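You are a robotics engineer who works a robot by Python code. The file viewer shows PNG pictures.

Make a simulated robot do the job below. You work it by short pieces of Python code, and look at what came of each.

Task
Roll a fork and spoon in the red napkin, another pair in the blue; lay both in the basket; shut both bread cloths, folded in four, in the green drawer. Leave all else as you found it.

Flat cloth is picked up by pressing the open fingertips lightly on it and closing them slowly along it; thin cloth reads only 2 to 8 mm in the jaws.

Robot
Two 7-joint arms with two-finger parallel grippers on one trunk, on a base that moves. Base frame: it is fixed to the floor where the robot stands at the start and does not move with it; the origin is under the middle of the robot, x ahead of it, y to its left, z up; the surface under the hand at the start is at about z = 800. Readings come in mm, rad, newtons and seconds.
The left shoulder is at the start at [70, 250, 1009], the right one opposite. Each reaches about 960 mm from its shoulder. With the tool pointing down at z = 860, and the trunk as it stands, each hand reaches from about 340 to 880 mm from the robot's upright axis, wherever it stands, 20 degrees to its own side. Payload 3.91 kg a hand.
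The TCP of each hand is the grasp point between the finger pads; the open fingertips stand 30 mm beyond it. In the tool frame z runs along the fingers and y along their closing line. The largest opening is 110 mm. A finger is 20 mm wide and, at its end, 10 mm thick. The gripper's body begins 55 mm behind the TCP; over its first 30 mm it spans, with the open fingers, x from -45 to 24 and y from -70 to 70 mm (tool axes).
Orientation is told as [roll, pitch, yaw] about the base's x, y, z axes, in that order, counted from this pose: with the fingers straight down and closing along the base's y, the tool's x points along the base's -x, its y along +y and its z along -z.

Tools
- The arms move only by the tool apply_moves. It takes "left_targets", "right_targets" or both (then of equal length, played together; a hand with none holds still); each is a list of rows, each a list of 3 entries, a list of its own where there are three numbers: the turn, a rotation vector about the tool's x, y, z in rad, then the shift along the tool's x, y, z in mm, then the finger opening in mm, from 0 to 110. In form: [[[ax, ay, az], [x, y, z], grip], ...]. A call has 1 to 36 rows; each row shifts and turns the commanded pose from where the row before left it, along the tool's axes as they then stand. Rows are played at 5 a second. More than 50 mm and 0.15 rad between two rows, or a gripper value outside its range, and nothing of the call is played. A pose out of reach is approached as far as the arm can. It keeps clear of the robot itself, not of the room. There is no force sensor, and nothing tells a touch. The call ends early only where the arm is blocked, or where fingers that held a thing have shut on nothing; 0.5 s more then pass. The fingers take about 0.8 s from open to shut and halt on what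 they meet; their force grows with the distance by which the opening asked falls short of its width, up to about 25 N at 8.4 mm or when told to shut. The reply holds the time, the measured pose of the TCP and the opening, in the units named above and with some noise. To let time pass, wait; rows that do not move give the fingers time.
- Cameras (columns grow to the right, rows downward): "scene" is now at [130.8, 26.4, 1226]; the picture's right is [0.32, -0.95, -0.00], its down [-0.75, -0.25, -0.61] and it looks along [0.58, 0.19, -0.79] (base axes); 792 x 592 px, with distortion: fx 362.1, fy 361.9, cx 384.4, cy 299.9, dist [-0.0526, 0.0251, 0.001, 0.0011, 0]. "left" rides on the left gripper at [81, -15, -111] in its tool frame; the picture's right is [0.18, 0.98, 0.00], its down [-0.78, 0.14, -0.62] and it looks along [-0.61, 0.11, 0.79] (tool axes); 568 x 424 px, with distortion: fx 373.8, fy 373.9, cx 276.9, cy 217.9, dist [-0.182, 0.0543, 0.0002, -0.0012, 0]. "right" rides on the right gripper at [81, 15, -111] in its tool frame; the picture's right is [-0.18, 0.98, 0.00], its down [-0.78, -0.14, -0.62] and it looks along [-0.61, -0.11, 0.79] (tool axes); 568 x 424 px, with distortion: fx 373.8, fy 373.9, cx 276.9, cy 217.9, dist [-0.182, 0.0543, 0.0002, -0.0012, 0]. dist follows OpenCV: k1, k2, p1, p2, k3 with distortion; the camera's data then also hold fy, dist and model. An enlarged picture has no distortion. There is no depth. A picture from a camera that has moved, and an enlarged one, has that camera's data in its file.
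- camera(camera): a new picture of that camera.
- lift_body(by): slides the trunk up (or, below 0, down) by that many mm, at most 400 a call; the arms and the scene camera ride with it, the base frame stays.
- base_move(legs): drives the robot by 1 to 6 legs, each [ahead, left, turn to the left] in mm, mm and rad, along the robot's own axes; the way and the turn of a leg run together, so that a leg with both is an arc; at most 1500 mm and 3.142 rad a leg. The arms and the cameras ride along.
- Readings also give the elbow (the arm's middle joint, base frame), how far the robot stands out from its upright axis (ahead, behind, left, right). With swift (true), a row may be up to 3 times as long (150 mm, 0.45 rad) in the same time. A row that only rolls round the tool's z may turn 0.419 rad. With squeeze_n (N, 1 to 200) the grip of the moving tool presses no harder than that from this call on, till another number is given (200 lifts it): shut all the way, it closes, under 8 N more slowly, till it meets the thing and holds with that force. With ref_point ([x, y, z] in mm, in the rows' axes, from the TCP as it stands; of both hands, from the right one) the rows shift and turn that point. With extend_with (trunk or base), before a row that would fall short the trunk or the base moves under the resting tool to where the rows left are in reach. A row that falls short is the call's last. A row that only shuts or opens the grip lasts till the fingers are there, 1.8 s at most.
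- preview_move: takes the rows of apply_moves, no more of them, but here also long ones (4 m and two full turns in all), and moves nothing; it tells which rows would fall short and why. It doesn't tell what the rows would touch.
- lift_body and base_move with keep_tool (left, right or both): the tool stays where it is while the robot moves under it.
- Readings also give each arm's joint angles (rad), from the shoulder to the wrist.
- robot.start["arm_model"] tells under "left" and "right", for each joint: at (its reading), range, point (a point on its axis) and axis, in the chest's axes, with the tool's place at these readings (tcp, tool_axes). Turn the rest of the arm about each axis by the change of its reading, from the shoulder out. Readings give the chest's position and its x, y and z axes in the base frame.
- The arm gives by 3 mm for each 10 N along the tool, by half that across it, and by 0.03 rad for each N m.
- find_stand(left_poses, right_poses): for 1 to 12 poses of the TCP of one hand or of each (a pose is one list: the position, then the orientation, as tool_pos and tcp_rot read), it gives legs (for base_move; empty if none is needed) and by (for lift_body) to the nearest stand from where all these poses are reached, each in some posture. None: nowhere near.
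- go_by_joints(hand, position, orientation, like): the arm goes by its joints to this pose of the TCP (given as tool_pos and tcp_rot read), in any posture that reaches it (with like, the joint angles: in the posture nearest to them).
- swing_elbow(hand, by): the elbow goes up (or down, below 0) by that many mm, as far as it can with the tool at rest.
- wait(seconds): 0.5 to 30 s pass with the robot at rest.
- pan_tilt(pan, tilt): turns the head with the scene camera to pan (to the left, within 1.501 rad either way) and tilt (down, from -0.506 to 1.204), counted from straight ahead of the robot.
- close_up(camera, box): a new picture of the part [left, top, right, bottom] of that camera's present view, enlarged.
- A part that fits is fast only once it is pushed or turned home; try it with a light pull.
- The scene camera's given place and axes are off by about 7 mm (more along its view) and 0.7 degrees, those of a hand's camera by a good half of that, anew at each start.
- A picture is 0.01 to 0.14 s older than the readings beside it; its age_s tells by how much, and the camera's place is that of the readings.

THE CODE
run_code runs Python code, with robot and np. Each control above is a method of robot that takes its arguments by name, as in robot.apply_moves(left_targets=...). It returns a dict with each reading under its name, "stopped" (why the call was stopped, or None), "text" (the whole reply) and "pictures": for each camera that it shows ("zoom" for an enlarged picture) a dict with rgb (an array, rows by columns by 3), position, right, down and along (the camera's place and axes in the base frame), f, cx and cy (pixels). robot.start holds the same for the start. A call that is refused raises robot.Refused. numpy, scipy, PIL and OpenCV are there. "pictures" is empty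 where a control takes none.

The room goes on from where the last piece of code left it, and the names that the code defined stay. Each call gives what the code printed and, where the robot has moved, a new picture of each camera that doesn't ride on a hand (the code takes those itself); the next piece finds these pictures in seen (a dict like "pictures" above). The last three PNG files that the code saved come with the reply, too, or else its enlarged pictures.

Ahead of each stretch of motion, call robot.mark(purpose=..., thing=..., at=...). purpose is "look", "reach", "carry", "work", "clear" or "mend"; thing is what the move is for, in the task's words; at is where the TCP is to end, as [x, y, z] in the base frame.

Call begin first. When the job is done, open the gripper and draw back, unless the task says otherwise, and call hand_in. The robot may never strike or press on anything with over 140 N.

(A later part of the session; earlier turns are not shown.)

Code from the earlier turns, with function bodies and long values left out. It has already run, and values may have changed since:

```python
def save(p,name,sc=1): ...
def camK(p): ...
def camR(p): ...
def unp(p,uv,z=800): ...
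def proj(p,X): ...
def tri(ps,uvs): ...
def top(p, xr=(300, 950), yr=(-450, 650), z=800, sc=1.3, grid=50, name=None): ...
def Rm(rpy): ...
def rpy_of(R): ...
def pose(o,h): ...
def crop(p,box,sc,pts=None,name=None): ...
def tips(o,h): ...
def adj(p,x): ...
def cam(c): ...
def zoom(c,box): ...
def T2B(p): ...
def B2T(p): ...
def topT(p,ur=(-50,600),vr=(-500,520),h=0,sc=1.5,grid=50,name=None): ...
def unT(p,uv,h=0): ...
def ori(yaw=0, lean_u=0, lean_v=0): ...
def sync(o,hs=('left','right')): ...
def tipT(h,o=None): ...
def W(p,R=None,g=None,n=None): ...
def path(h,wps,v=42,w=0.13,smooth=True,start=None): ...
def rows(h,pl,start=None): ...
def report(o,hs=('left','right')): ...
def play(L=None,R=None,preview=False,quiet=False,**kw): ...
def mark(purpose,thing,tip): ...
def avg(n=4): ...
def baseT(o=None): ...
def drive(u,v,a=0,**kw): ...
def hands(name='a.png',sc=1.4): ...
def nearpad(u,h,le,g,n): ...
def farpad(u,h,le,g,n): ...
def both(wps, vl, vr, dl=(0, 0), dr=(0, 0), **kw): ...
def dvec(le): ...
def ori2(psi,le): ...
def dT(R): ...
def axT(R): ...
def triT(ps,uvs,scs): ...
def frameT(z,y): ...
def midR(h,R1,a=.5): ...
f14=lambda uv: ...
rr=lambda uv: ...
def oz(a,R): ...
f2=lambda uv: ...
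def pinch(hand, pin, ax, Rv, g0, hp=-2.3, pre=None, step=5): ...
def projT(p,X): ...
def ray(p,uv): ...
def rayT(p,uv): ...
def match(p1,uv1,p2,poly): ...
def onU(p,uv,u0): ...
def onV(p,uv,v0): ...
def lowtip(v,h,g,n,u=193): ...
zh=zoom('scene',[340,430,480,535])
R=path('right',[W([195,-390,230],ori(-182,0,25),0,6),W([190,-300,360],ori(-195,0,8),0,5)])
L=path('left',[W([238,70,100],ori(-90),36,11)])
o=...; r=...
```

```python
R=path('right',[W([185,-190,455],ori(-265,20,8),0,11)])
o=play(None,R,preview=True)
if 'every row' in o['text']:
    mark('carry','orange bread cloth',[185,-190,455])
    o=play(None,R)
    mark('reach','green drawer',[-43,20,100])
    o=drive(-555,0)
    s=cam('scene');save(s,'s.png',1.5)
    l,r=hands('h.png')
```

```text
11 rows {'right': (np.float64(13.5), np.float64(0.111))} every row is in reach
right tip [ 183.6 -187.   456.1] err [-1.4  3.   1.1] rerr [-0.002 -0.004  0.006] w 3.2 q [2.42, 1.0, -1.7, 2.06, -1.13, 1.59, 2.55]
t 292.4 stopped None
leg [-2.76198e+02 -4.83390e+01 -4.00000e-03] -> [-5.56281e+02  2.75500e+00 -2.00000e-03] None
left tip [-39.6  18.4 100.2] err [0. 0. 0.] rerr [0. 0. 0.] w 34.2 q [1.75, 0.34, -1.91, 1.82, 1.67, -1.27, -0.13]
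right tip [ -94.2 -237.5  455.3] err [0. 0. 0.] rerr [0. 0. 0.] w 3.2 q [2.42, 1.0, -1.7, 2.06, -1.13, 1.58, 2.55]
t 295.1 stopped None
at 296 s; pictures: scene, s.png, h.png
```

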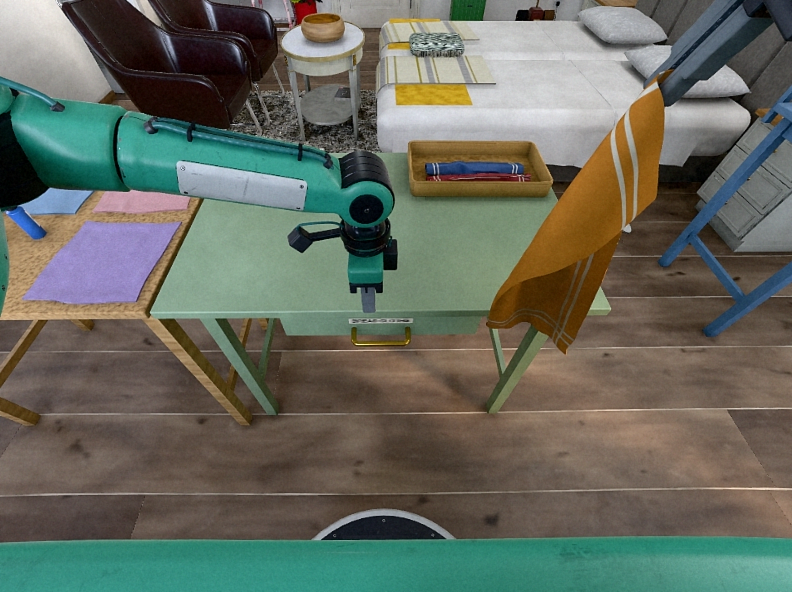

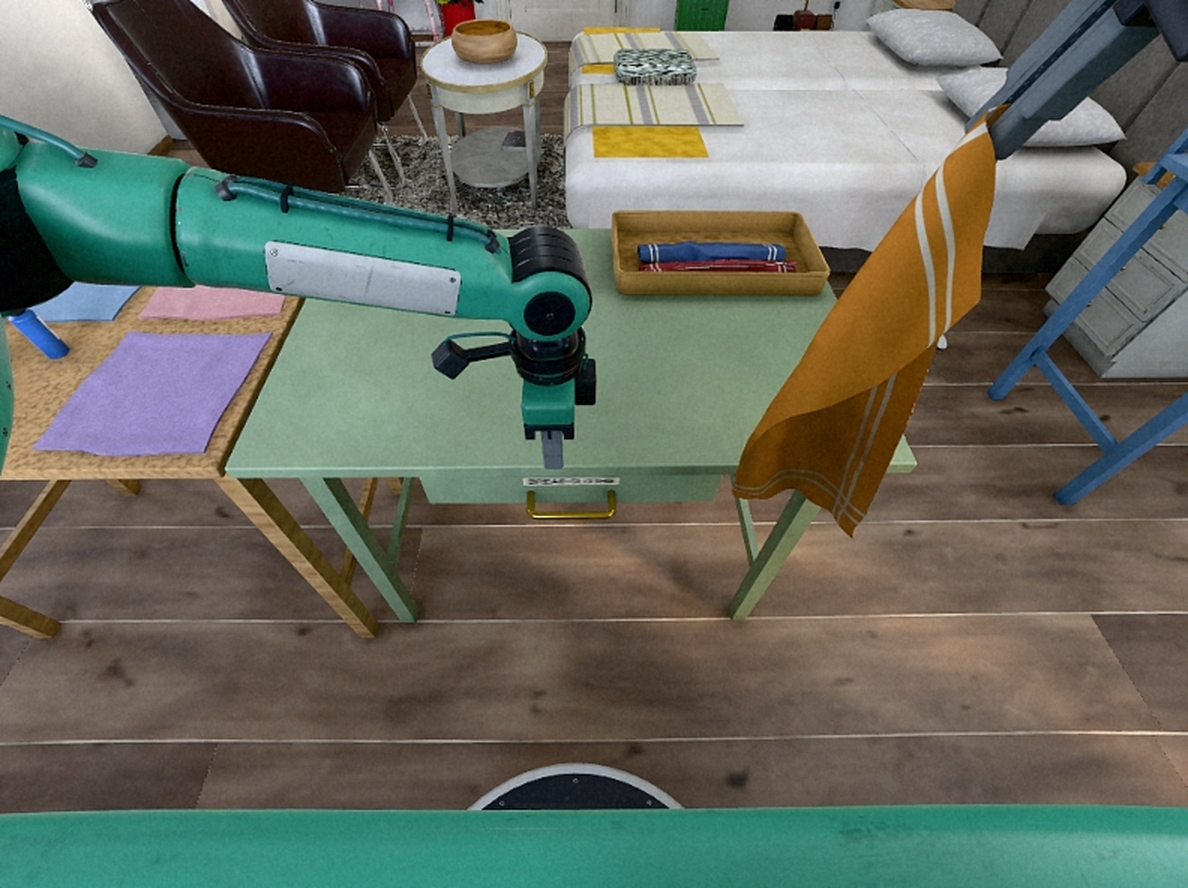

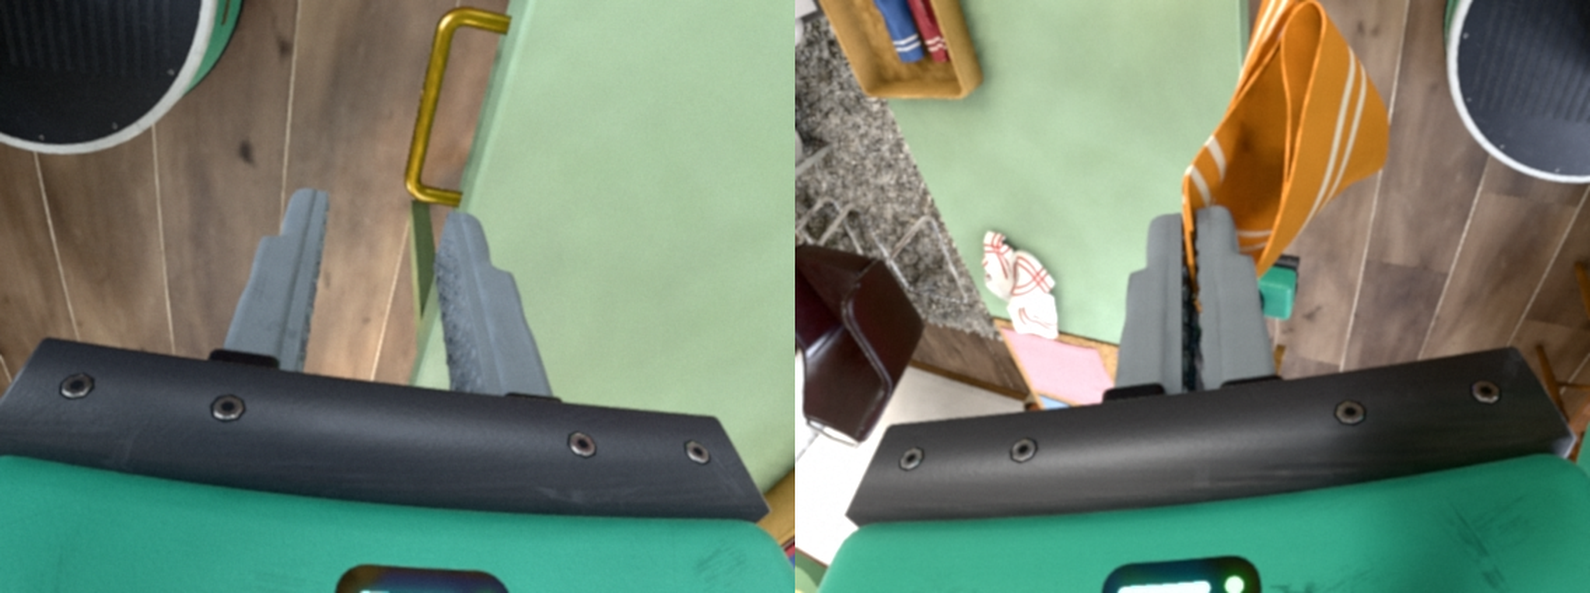

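```python
zd=zoom('scene',[335,290,435,365]);save(zd,'zd.png',1.5)
lz=zoom('left',[210,0,420,157]);save(lz,'lz.png',2)
```

```text
at 299 s; pictures: zd.png, lz.png
```

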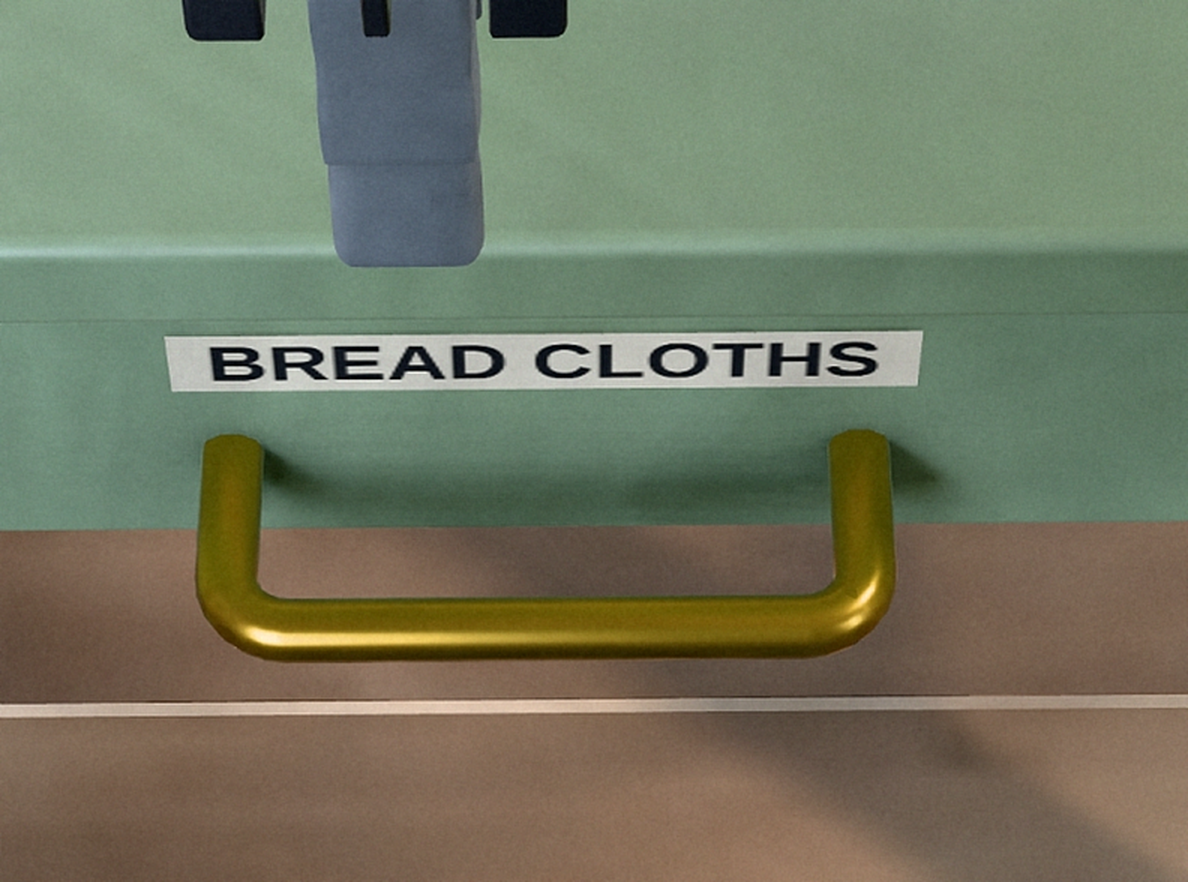

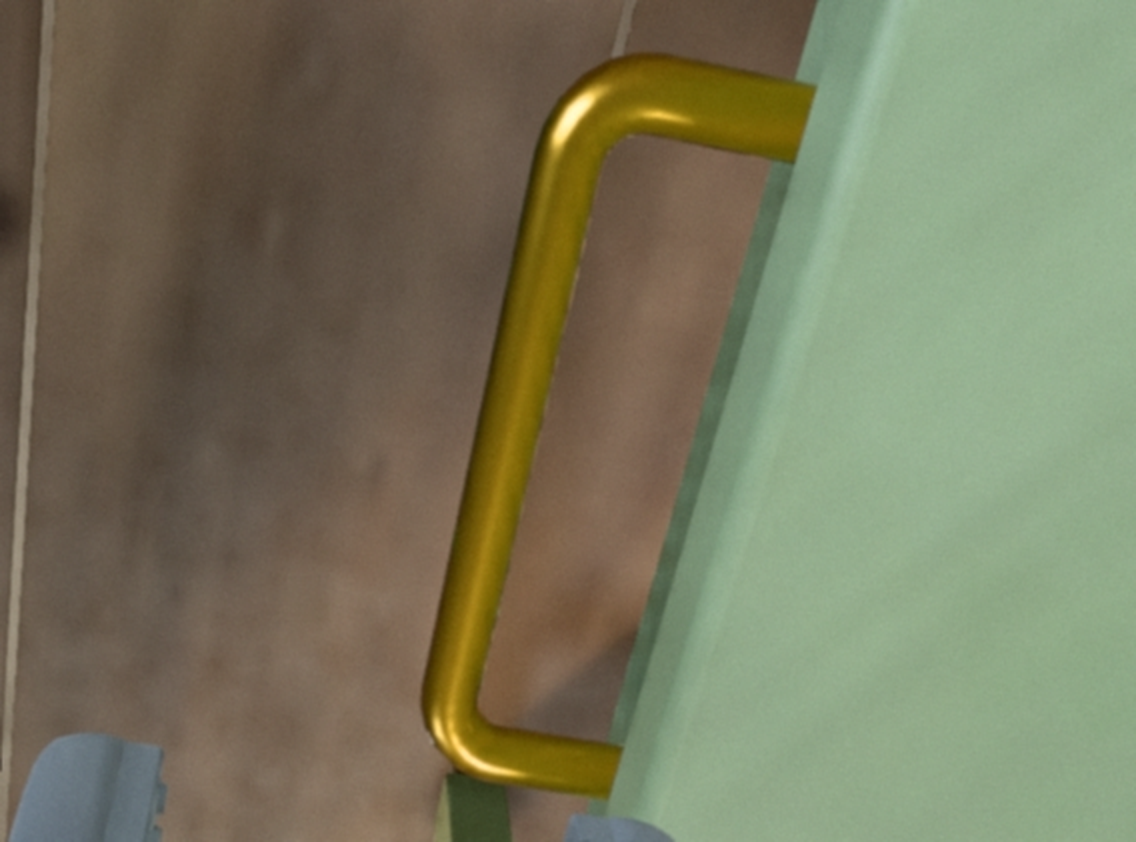

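```python
print('left corner',triT([lz,zd],[(585,84),(224,630)],[2,1.5]),triT([lz,zd,zh],[(585,84),(224,630),(313,428)],[2,1.5,1.5]))
print('right corner',triT([lz,zd],[(444,745),(866,626)],[2,1.5]),triT([lz,zd,zh],[(444,745),(866,626),(876,426)],[2,1.5,1.5]))
print('table edge (left cam)',[unT(lz,f2(uv),-3).round(1) for uv in [(880,60),(750,460),(660,760)]],[unT(lz,f2(uv),-25).round(1) for uv in [(815,85),(620,750)]])
print('front',[onU(zd,np.array(uv)/1.5,u0).tolist() for u0 in (12,20) for uv in [(600,315),(233,455),(600,524)]])
```

```text
left corner (array([  -7.8,   61. , -101.5]), array([1.4, 1.4])) (array([-10.3,  60.3, -98.7]), array([2.7, 1.7, 3.1]))
right corner (array([  -7.2,  -59.6, -101.2]), array([1.2, 1.2])) (array([ -9.4, -59.7, -99.5]), array([2.7, 1.1, 3.1]))
table edge (left cam) [array([13. , 78.4, -3. ]), array([12. , 31.7, -3. ]), array([ 12.1, -12.3,  -3. ])] [array([ 11.8,  72.7, -25. ]), array([ 11.2, -21.6, -25. ])]
front [[12.0, -8.7, -28.5], [12.0, 59.6, -72.9], [12.0, -8.8, -97.0], [20.0, -8.7, -39.7], [20.0, 60.8, -84.9], [20.0, -8.8, -109.4]]
at 299 s; pictures: none, as the robot has not moved
```

```python
Rh=ori(-90,45);fh=np.array([np.sin(np.radians(45)),0,-np.cos(np.radians(45))])
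bar=np.array([-8.,0,-100])
L=path('left',[W([-62,8,0],ori(-90,30),36,5),W(bar-35*fh,Rh,36,4)])
L2=L+path('left',[W(bar+14*fh,Rh,36,3),W(bar+14*fh+[-280,0,0],Rh,0,10)],start=L[-1])
o=play(L2,None,preview=True)
o=play(L,None,preview=True)
if 'every row' in o['text']:
    mark('reach','green drawer',bar+14*fh)
    o=play(L,None)
    lz2=zoom('left',[150,0,480,300]);save(lz2,'lz.png',2)
```

```text
22 rows {'left': (np.float64(38.9), np.float64(0.104))} every row is in reach
9 rows {'left': (np.float64(24.3), np.float64(0.104))} every row is in reach
left tip [-33.2  -0.1 -75. ] err [-0.4 -0.1  0.2] rerr [ 0.002  0.001 -0.002] w 34.2 q [1.42, 0.13, -2.26, 1.89, 0.41, -1.39, 0.68]
t 301.2 stopped None
at 301 s; pictures: scene, lz.png
```

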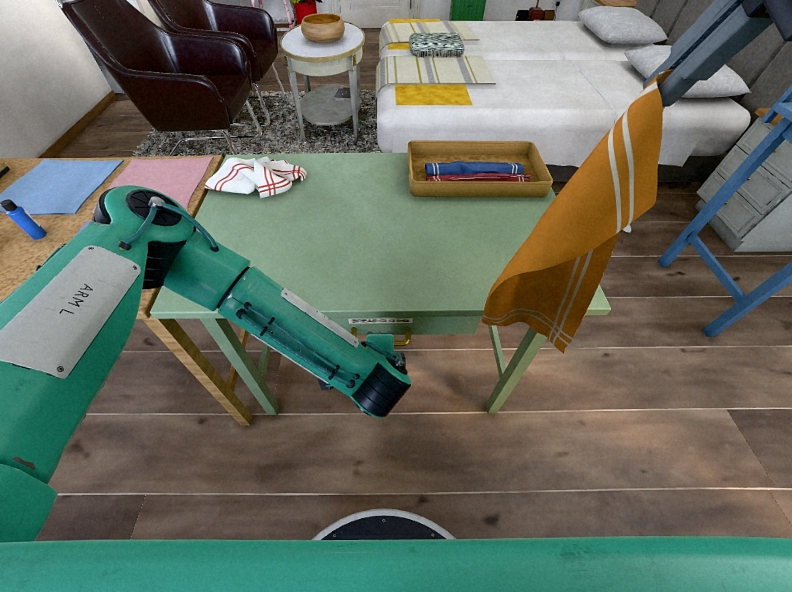

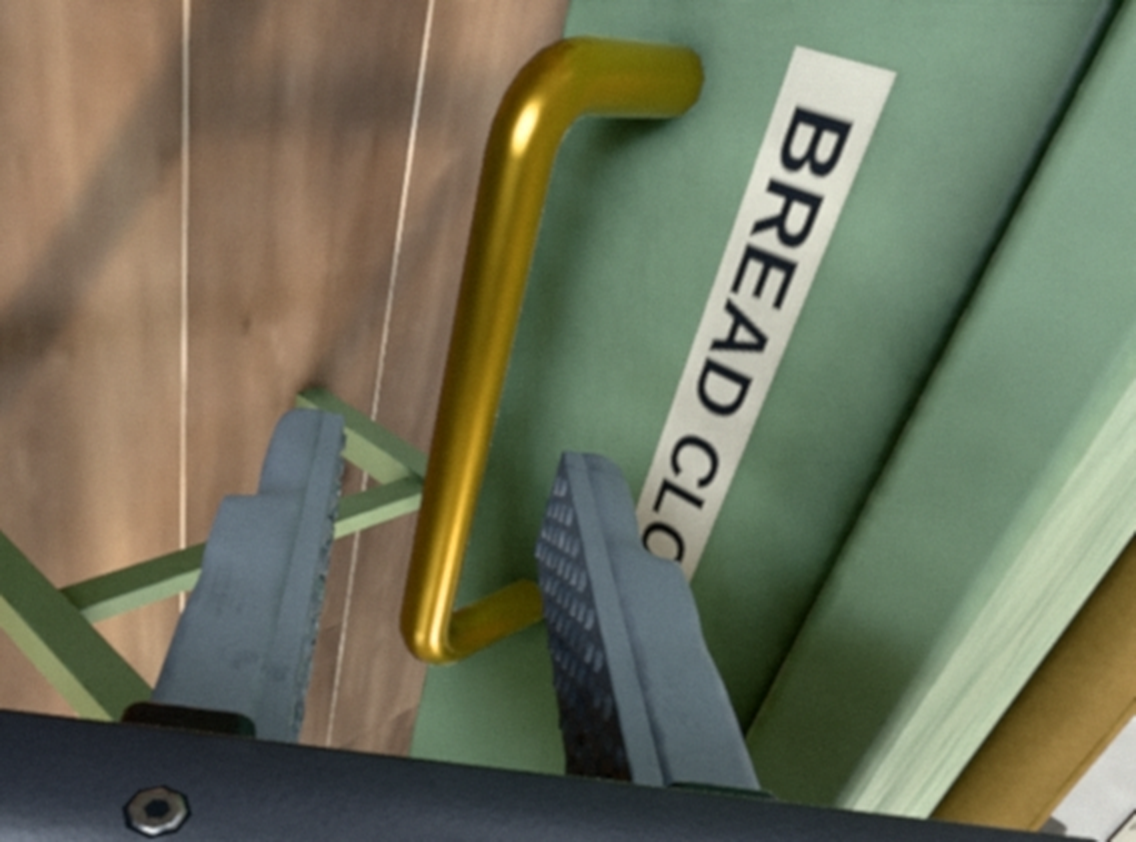

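```python
print('left corner',triT([lz,lz2],[(585,84),(530,80)],[2,2]))
print('right corner',triT([lz,lz2],[(444,745),(422,652)],[2,2]))
print('mid',match(lz2,f2((473,380)),lz,np.array([(575,140),(450,700)])/2))
print('label',triT([zd,lz2],[(165,337),(895,72)],[1.5,2]),'root',onV(lz2,f2((680,80)),60))
print('front top/bottom',onU(lz2,f2((1030,160)),32),onU(lz2,f2((568,10)),32))
```

```text
left corner (array([ -8.4,  58. , -93.8]), array([2.5, 2.5]))
right corner (array([ -9. , -57.8, -91.2]), array([2., 2.]))
mid [([-8.0, 6.0, -93.0], 1.4)]
label (array([ 22.4,  69.1, -50.4]), array([2.1, 2.1])) root [  4.6  60.  -75.4]
front top/bottom [ 32.   60.3 -30.2] [  32.    62.2 -120.9]
at 301 s; pictures: none, as the robot has not moved
```

```python
bar=np.array([-8.5,0,-94.]);Gh=bar+15*fh
L=path('left',[W(Gh,Rh,30,3),W(None,None,0,1)])
mark('reach','green drawer',Gh)
o=play(L,None)
L=path('left',[W(Gh+[-12,0,0],None,0,2),W(Gh+[-200,0,0],None,0,8)])
mark('work','green drawer',Gh+[-200,0,0])
o=play(L,None)
s=cam('scene');save(s,'s.png',1.5)
l,r=hands('h.png')
```

```text
left tip [ 1.900e+00 -1.000e-01 -1.038e+02] err [-0.2 -0.1  0.8] rerr [0.002 0.002 0.002] w 11.8 q [1.35, 0.16, -2.22, 1.76, 0.36, -1.31, 0.59]
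t 302.8 stopped None
left tip [-196.8    0.9 -103.6] err [1.1 0.9 1. ] rerr [-0.004 -0.006  0.007] w 11.8 q [1.16, 0.05, -2.31, 2.08, 0.24, -1.79, 0.83]
t 305.3 stopped None
at 306 s; pictures: scene, s.png, h.png
```

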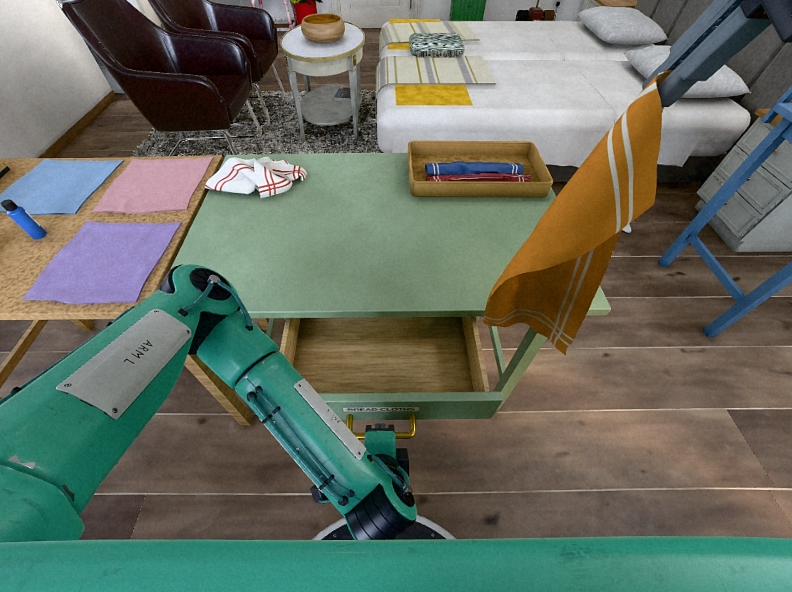

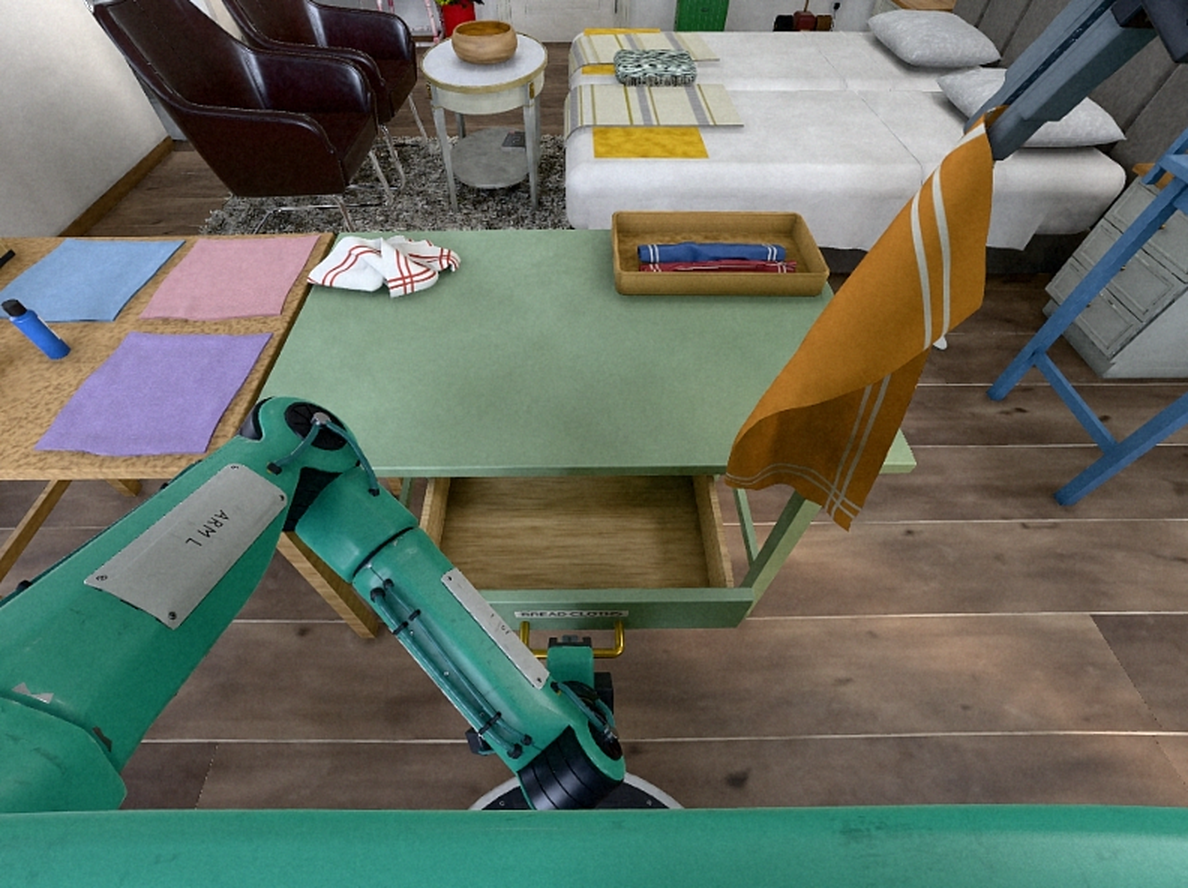

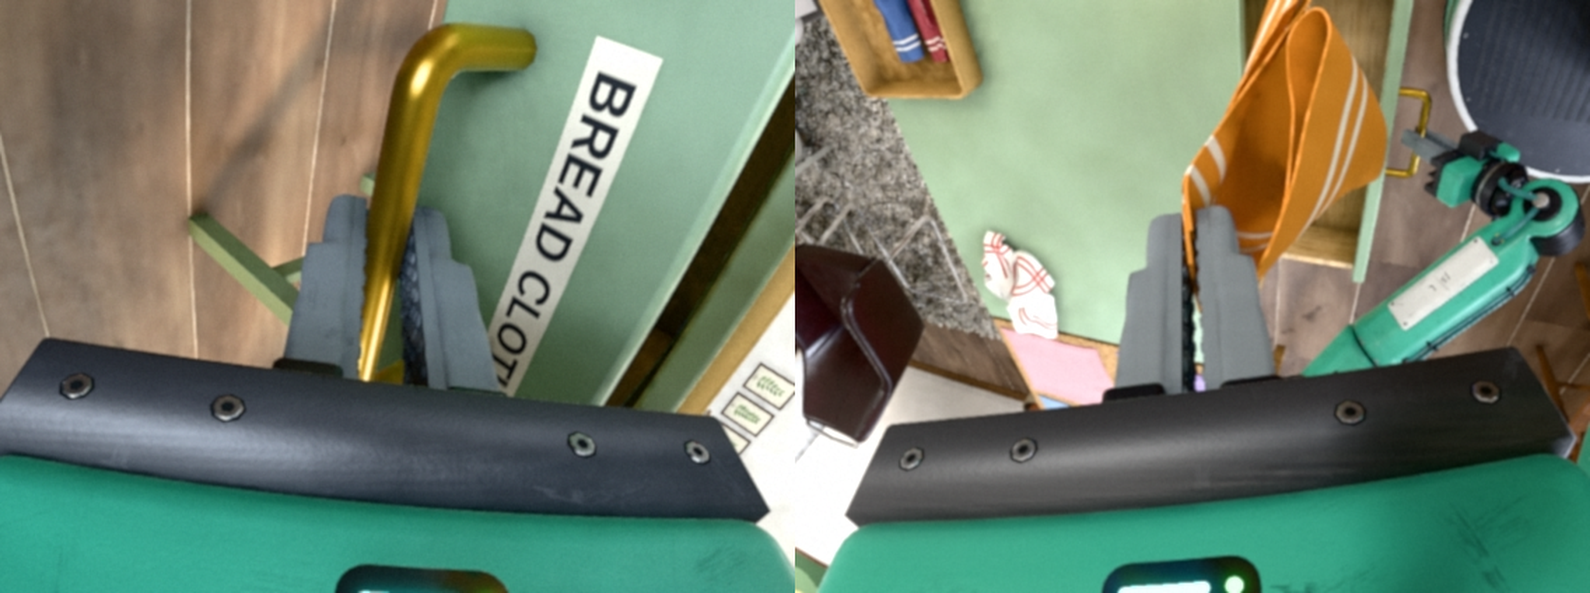

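```python
mark('work','green drawer',Gh+[-260,0,0])
for d in (215,230,245,260):
    o=play(path('left',[W(Gh+[-d,0,0],None,0,1)]),None,quiet=True)
    e=tipT('left',o)-tipT('left');print(d,e.round(1),o['left_width'],o['time_s'])
    if e[0]>4: break
s=cam('scene');zd=zoom('scene',[260,295,520,490]);save(zd,'zd.png',1.5)
l,r=hands('h.png')
```

```text
215 [1.6 0.9 1. ] 11.8 306.1
230 [1.7 1.  1.1] 11.8 306.7
245 [1.8 1.1 1.5] 11.8 307.5
260 [1.  1.  1.3] 11.8 308.3
at 308 s; pictures: scene, zd.png, h.png
```

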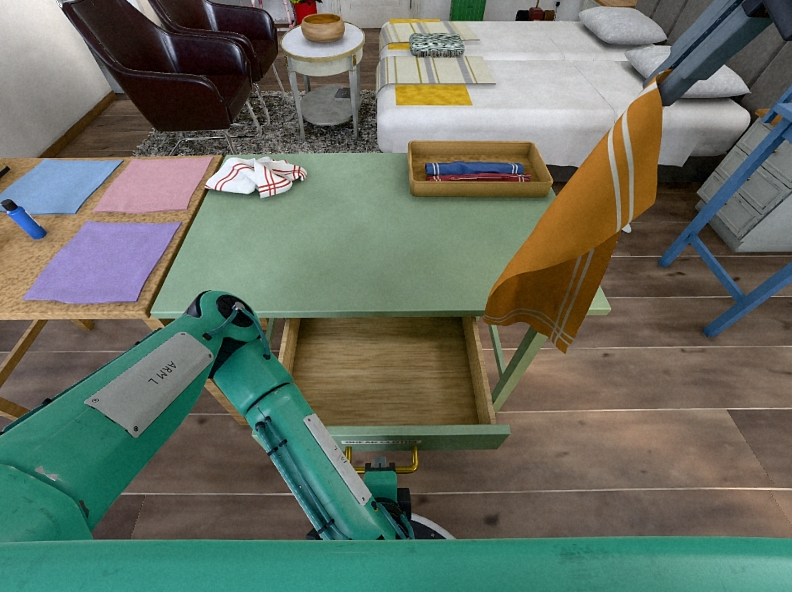

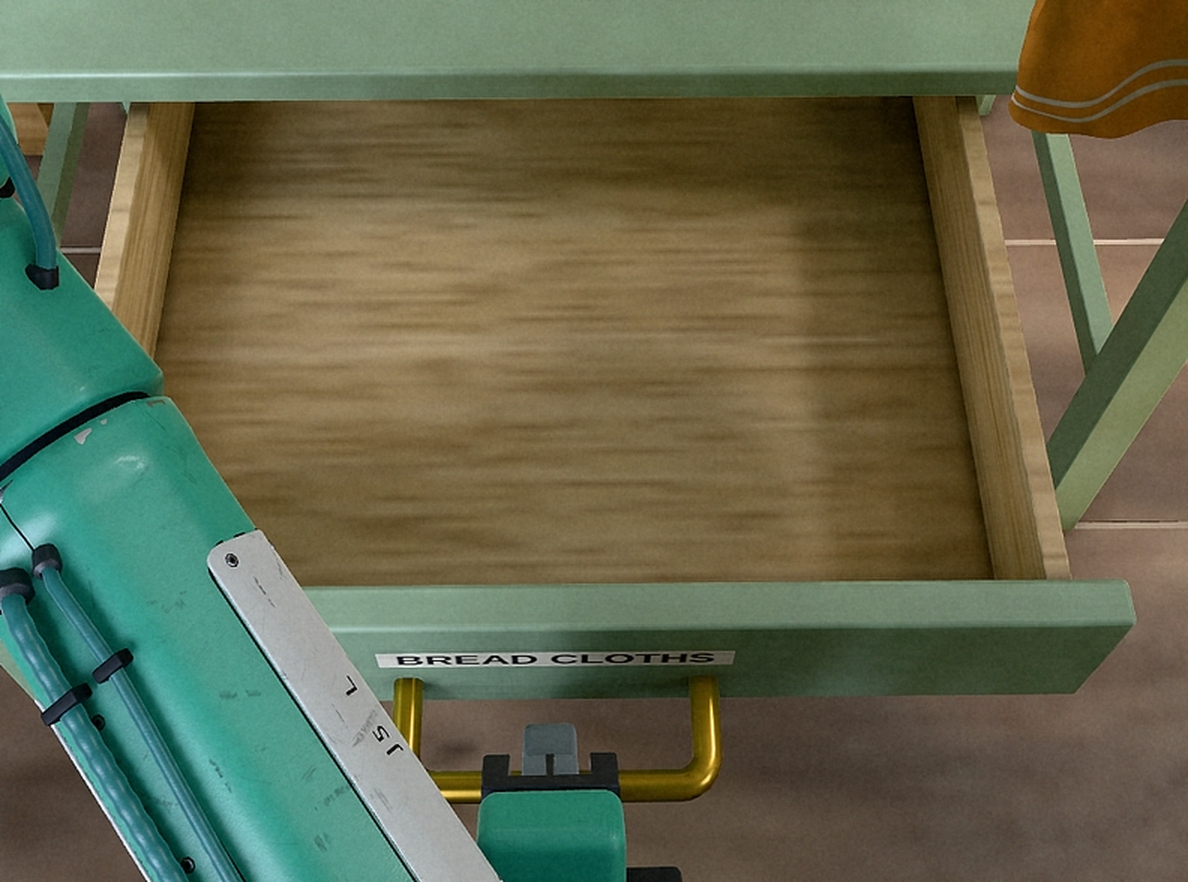

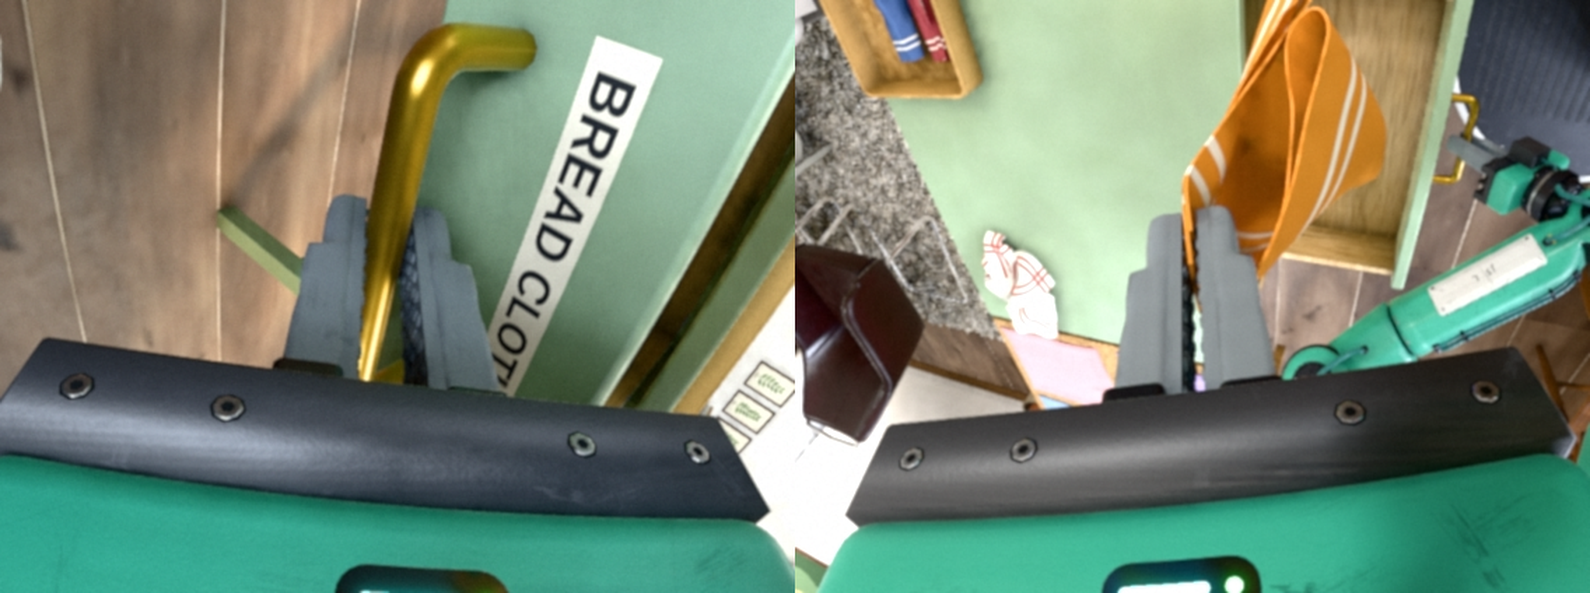

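```python
g15=lambda uv:(np.array(uv,float)+.5)/1.5-.5
print('front top',[unT(zd,g15(uv),-31).round(1).tolist() for uv in [(600,583),(600,628),(1127,581)]])
for h in (-36,-42,-48): print('wall top inner',h,[unT(zd,g15(uv),h).round(1).tolist() for uv in [(957,100),(1046,578),(151,104),(112,305)]])
for h in (-105,-112,-118): print('floor edge',h,[unT(zd,g15(uv),h).round(1).tolist() for uv in [(913,100),(993,578),(194,104),(155,355)]])
rz=zoom('right',[250,0,480,210]);save(rz,'rz.png',2)
zs=zoom('scene',[470,60,720,370]);save(zs,'zs.png',1.5)
```

```text
front top [[-215.1, -17.1, -31.0], [-232.1, -16.9, -31.0], [-215.0, -219.4, -31.0]]
wall top inner -36 [[15.2, -190.1, -36.0], [-212.0, -190.0, -36.0], [14.2, 192.4, -36.0], [-92.5, 192.4, -36.0]]
wall top inner -42 [[19.4, -191.8, -42.0], [-209.9, -191.8, -42.0], [18.4, 194.3, -42.0], [-89.2, 194.3, -42.0]]
wall top inner -48 [[23.7, -193.6, -48.0], [-207.9, -193.6, -48.0], [22.7, 196.2, -48.0], [-86.0, 196.2, -48.0]]
floor edge -105 [[64.4, -187.3, -105.0], [-188.0, -187.7, -105.0], [63.1, 191.7, -105.0], [-81.7, 189.5, -105.0]]
floor edge -112 [[69.4, -189.2, -112.0], [-185.5, -189.5, -112.0], [68.1, 193.7, -112.0], [-78.2, 191.5, -112.0]]
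floor edge -118 [[73.7, -190.7, -118.0], [-183.5, -191.1, -118.0], [72.3, 195.4, -118.0], [-75.1, 193.2, -118.0]]
at 308 s; pictures: rz.png, zs.png
```

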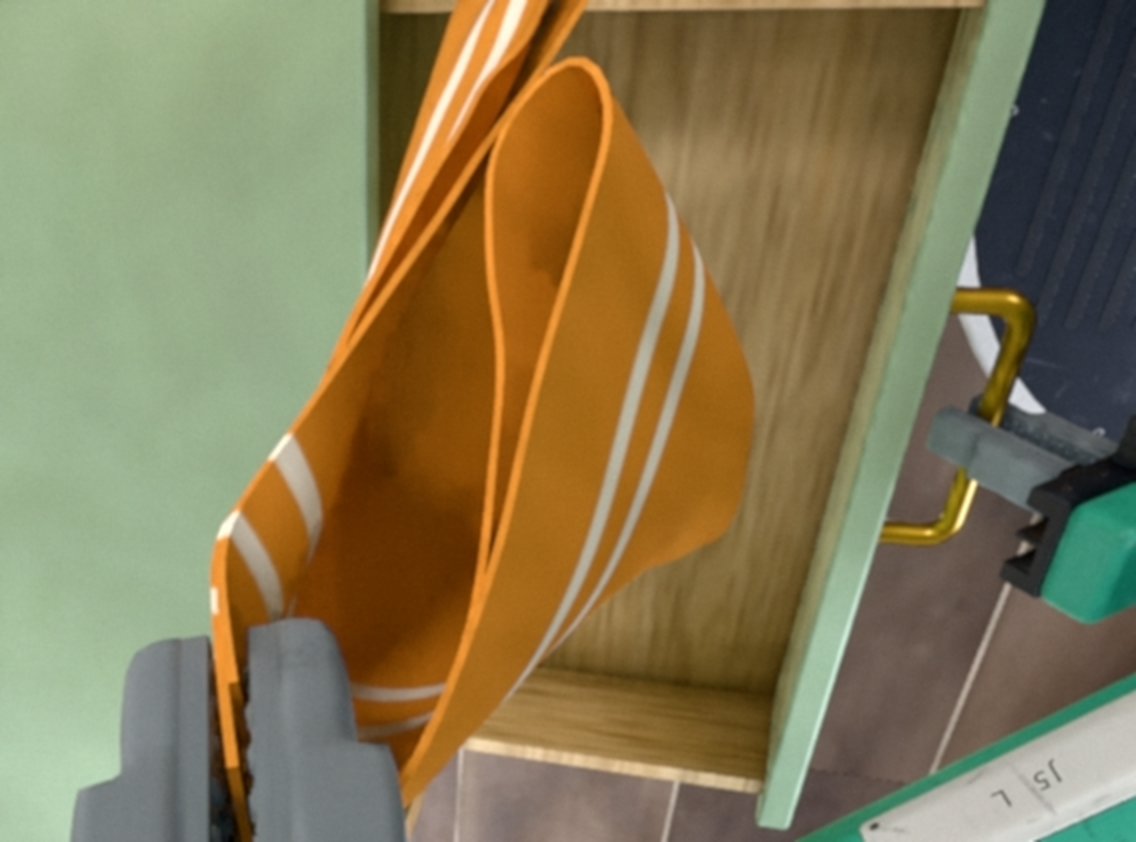

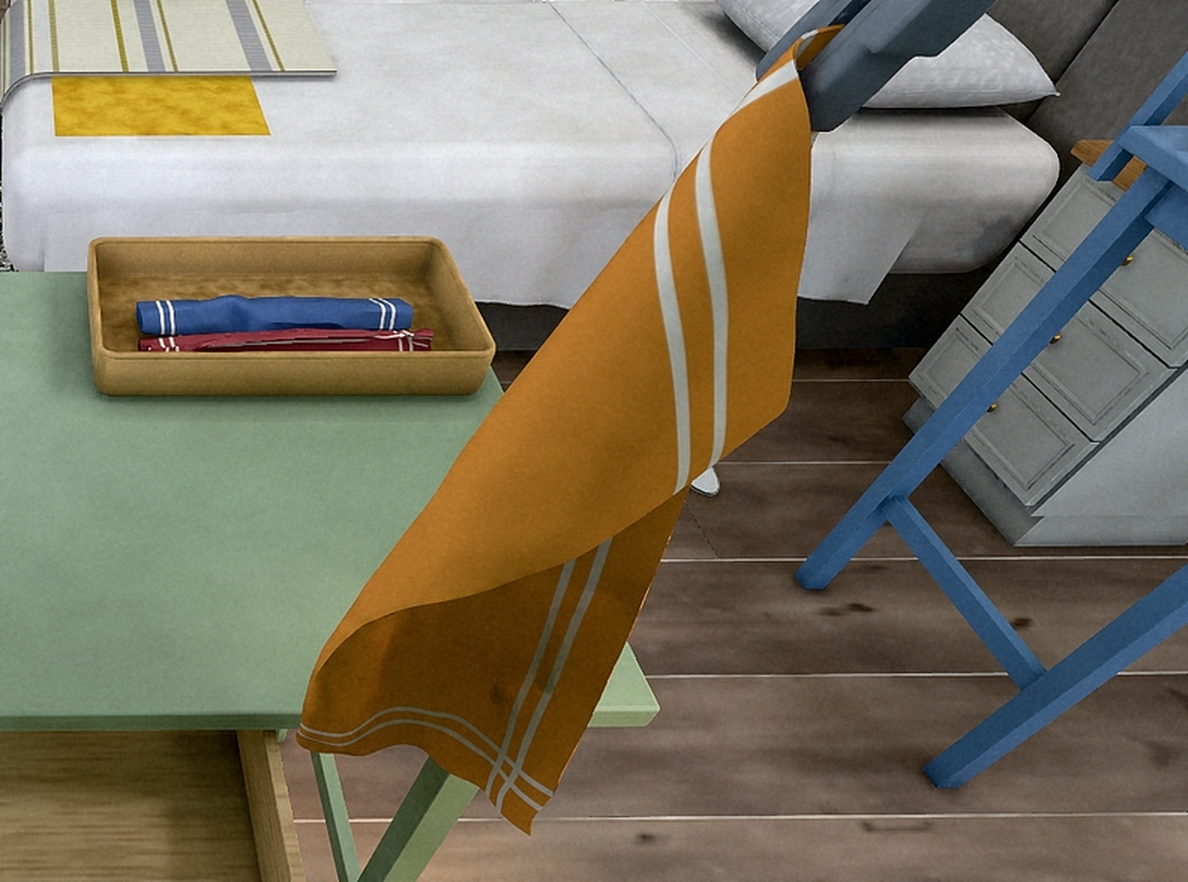

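```python
print('K',triT([rz,zs],[(585,62),(787,405)],[2,1.5]))
G0=tipT('left')
La=path('left',[W(G0,None,32,2),W(G0-26*fh,None,34,2),W([-270,25,10],ori(-90,25,-8),38,4),W([-130,95,230],ori(-90,0,-60),44,14)])
Ra=path('right',[W([-100,-170,430],ori(-180,8,4),0,11),W([-105,-120,410],ori(-95,0,0),0,11)])
o=play(La,Ra,preview=True)
```

```text
K (array([-119.7, -283.1,  363.1]), array([3.9, 3.9]))
22 rows {'left': (np.float64(30.9), np.float64(0.094)), 'right': (np.float64(7.0), np.float64(0.135))} left hand would fall short: row 6, 7, 8, 9, 10, 11, 12, 13, 14, 15, 16, 17, 18, 19, 20, 21, 22 (row 6: the arm would meet the robot's body; short by 11.0 mm and 0.035 rad; another posture of the arm reaches the last pose; with extend_with the robot looks for a place from which the rows are in reach)
at 308 s; pictures: scene
```

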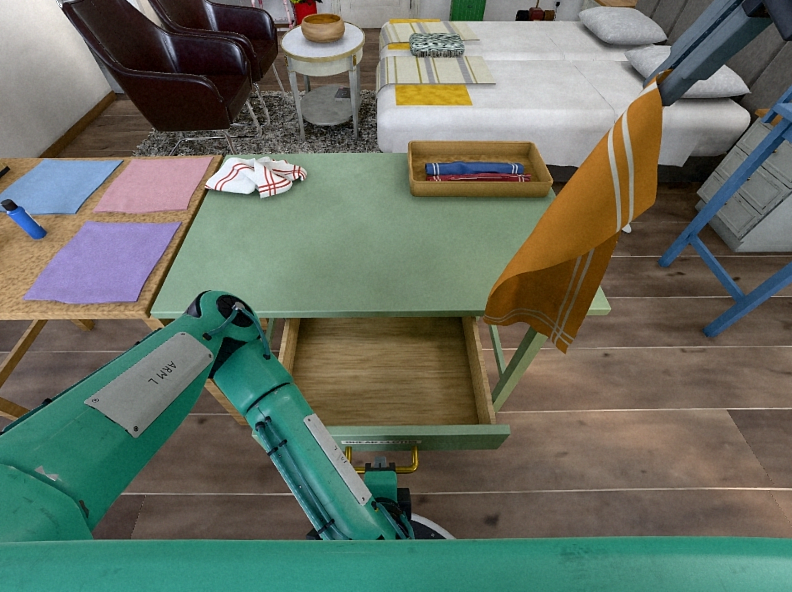

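```python
b2=np.array([G0[0]-15*fh[0],0,-94.])
La=path('left',[W(G0,None,26,2),W(b2+[0,0,4],ori(-90,20),26,4),W(b2+[2,8,85],ori(-90,8,-6),34,3),W([-205,60,110],ori(-90,2,-30),40,5),W([-130,95,245],ori(-90,0,-60),44,8)])
o=play(La,Ra,preview=True)
if 'every row' in o['text']:
    mark('reach','orange bread cloth',[-130,95,245])
    o=play(La,Ra)
    o=robot.wait(seconds=1.5)
    s=cam('scene');save(s,'s.png',1.5)
    l,r=hands('h.png')
```

```text
22 rows {'left': (np.float64(32.7), np.float64(0.109)), 'right': (np.float64(7.0), np.float64(0.135))} every row is in reach
left tip [-131.1   94.7  244.7] err [-1.1 -0.3 -0.3] rerr [ 0.004 -0.001  0.002] w 44.8 q [1.37, 1.16, -1.38, 2.29, 2.1, -0.72, -0.7]
right tip [-105.8 -121.6  410.1] err [-0.8 -1.6  0.1] rerr [ 0.    -0.003 -0.002] w 3.2 q [2.07, 0.63, -1.44, 1.91, -1.04, 1.81, -0.11]
t 314.0 stopped None
at 317 s; pictures: scene, s.png, h.png
```

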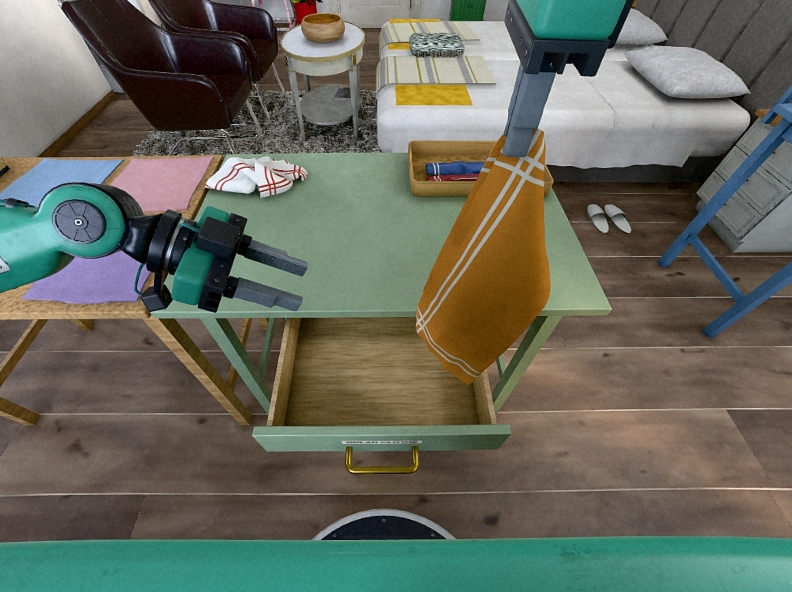

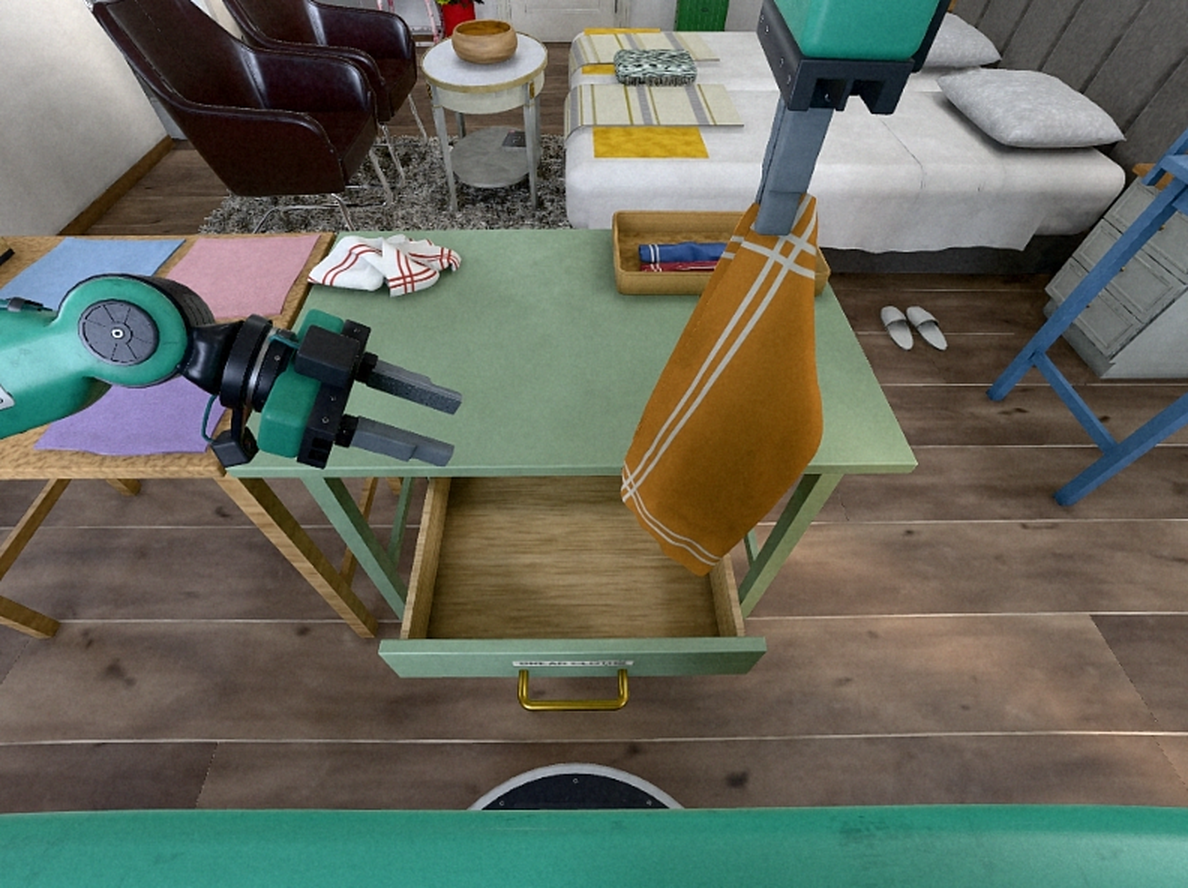

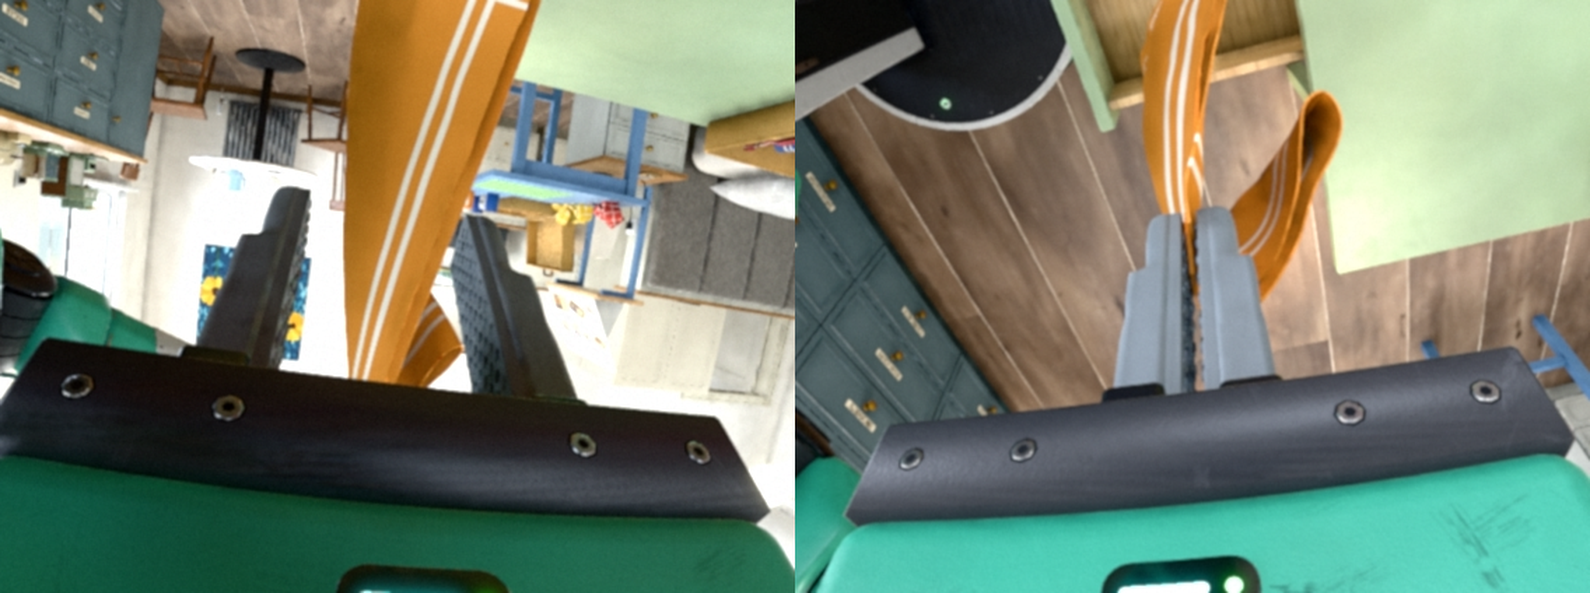

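```python
lz=zoom('left',[250,170,390,290]);save(lz,'lz.png',2)
rz=zoom('right',[240,40,460,230]);save(rz,'rz.png',2)
```

```text
at 317 s; pictures: lz.png, rz.png
```

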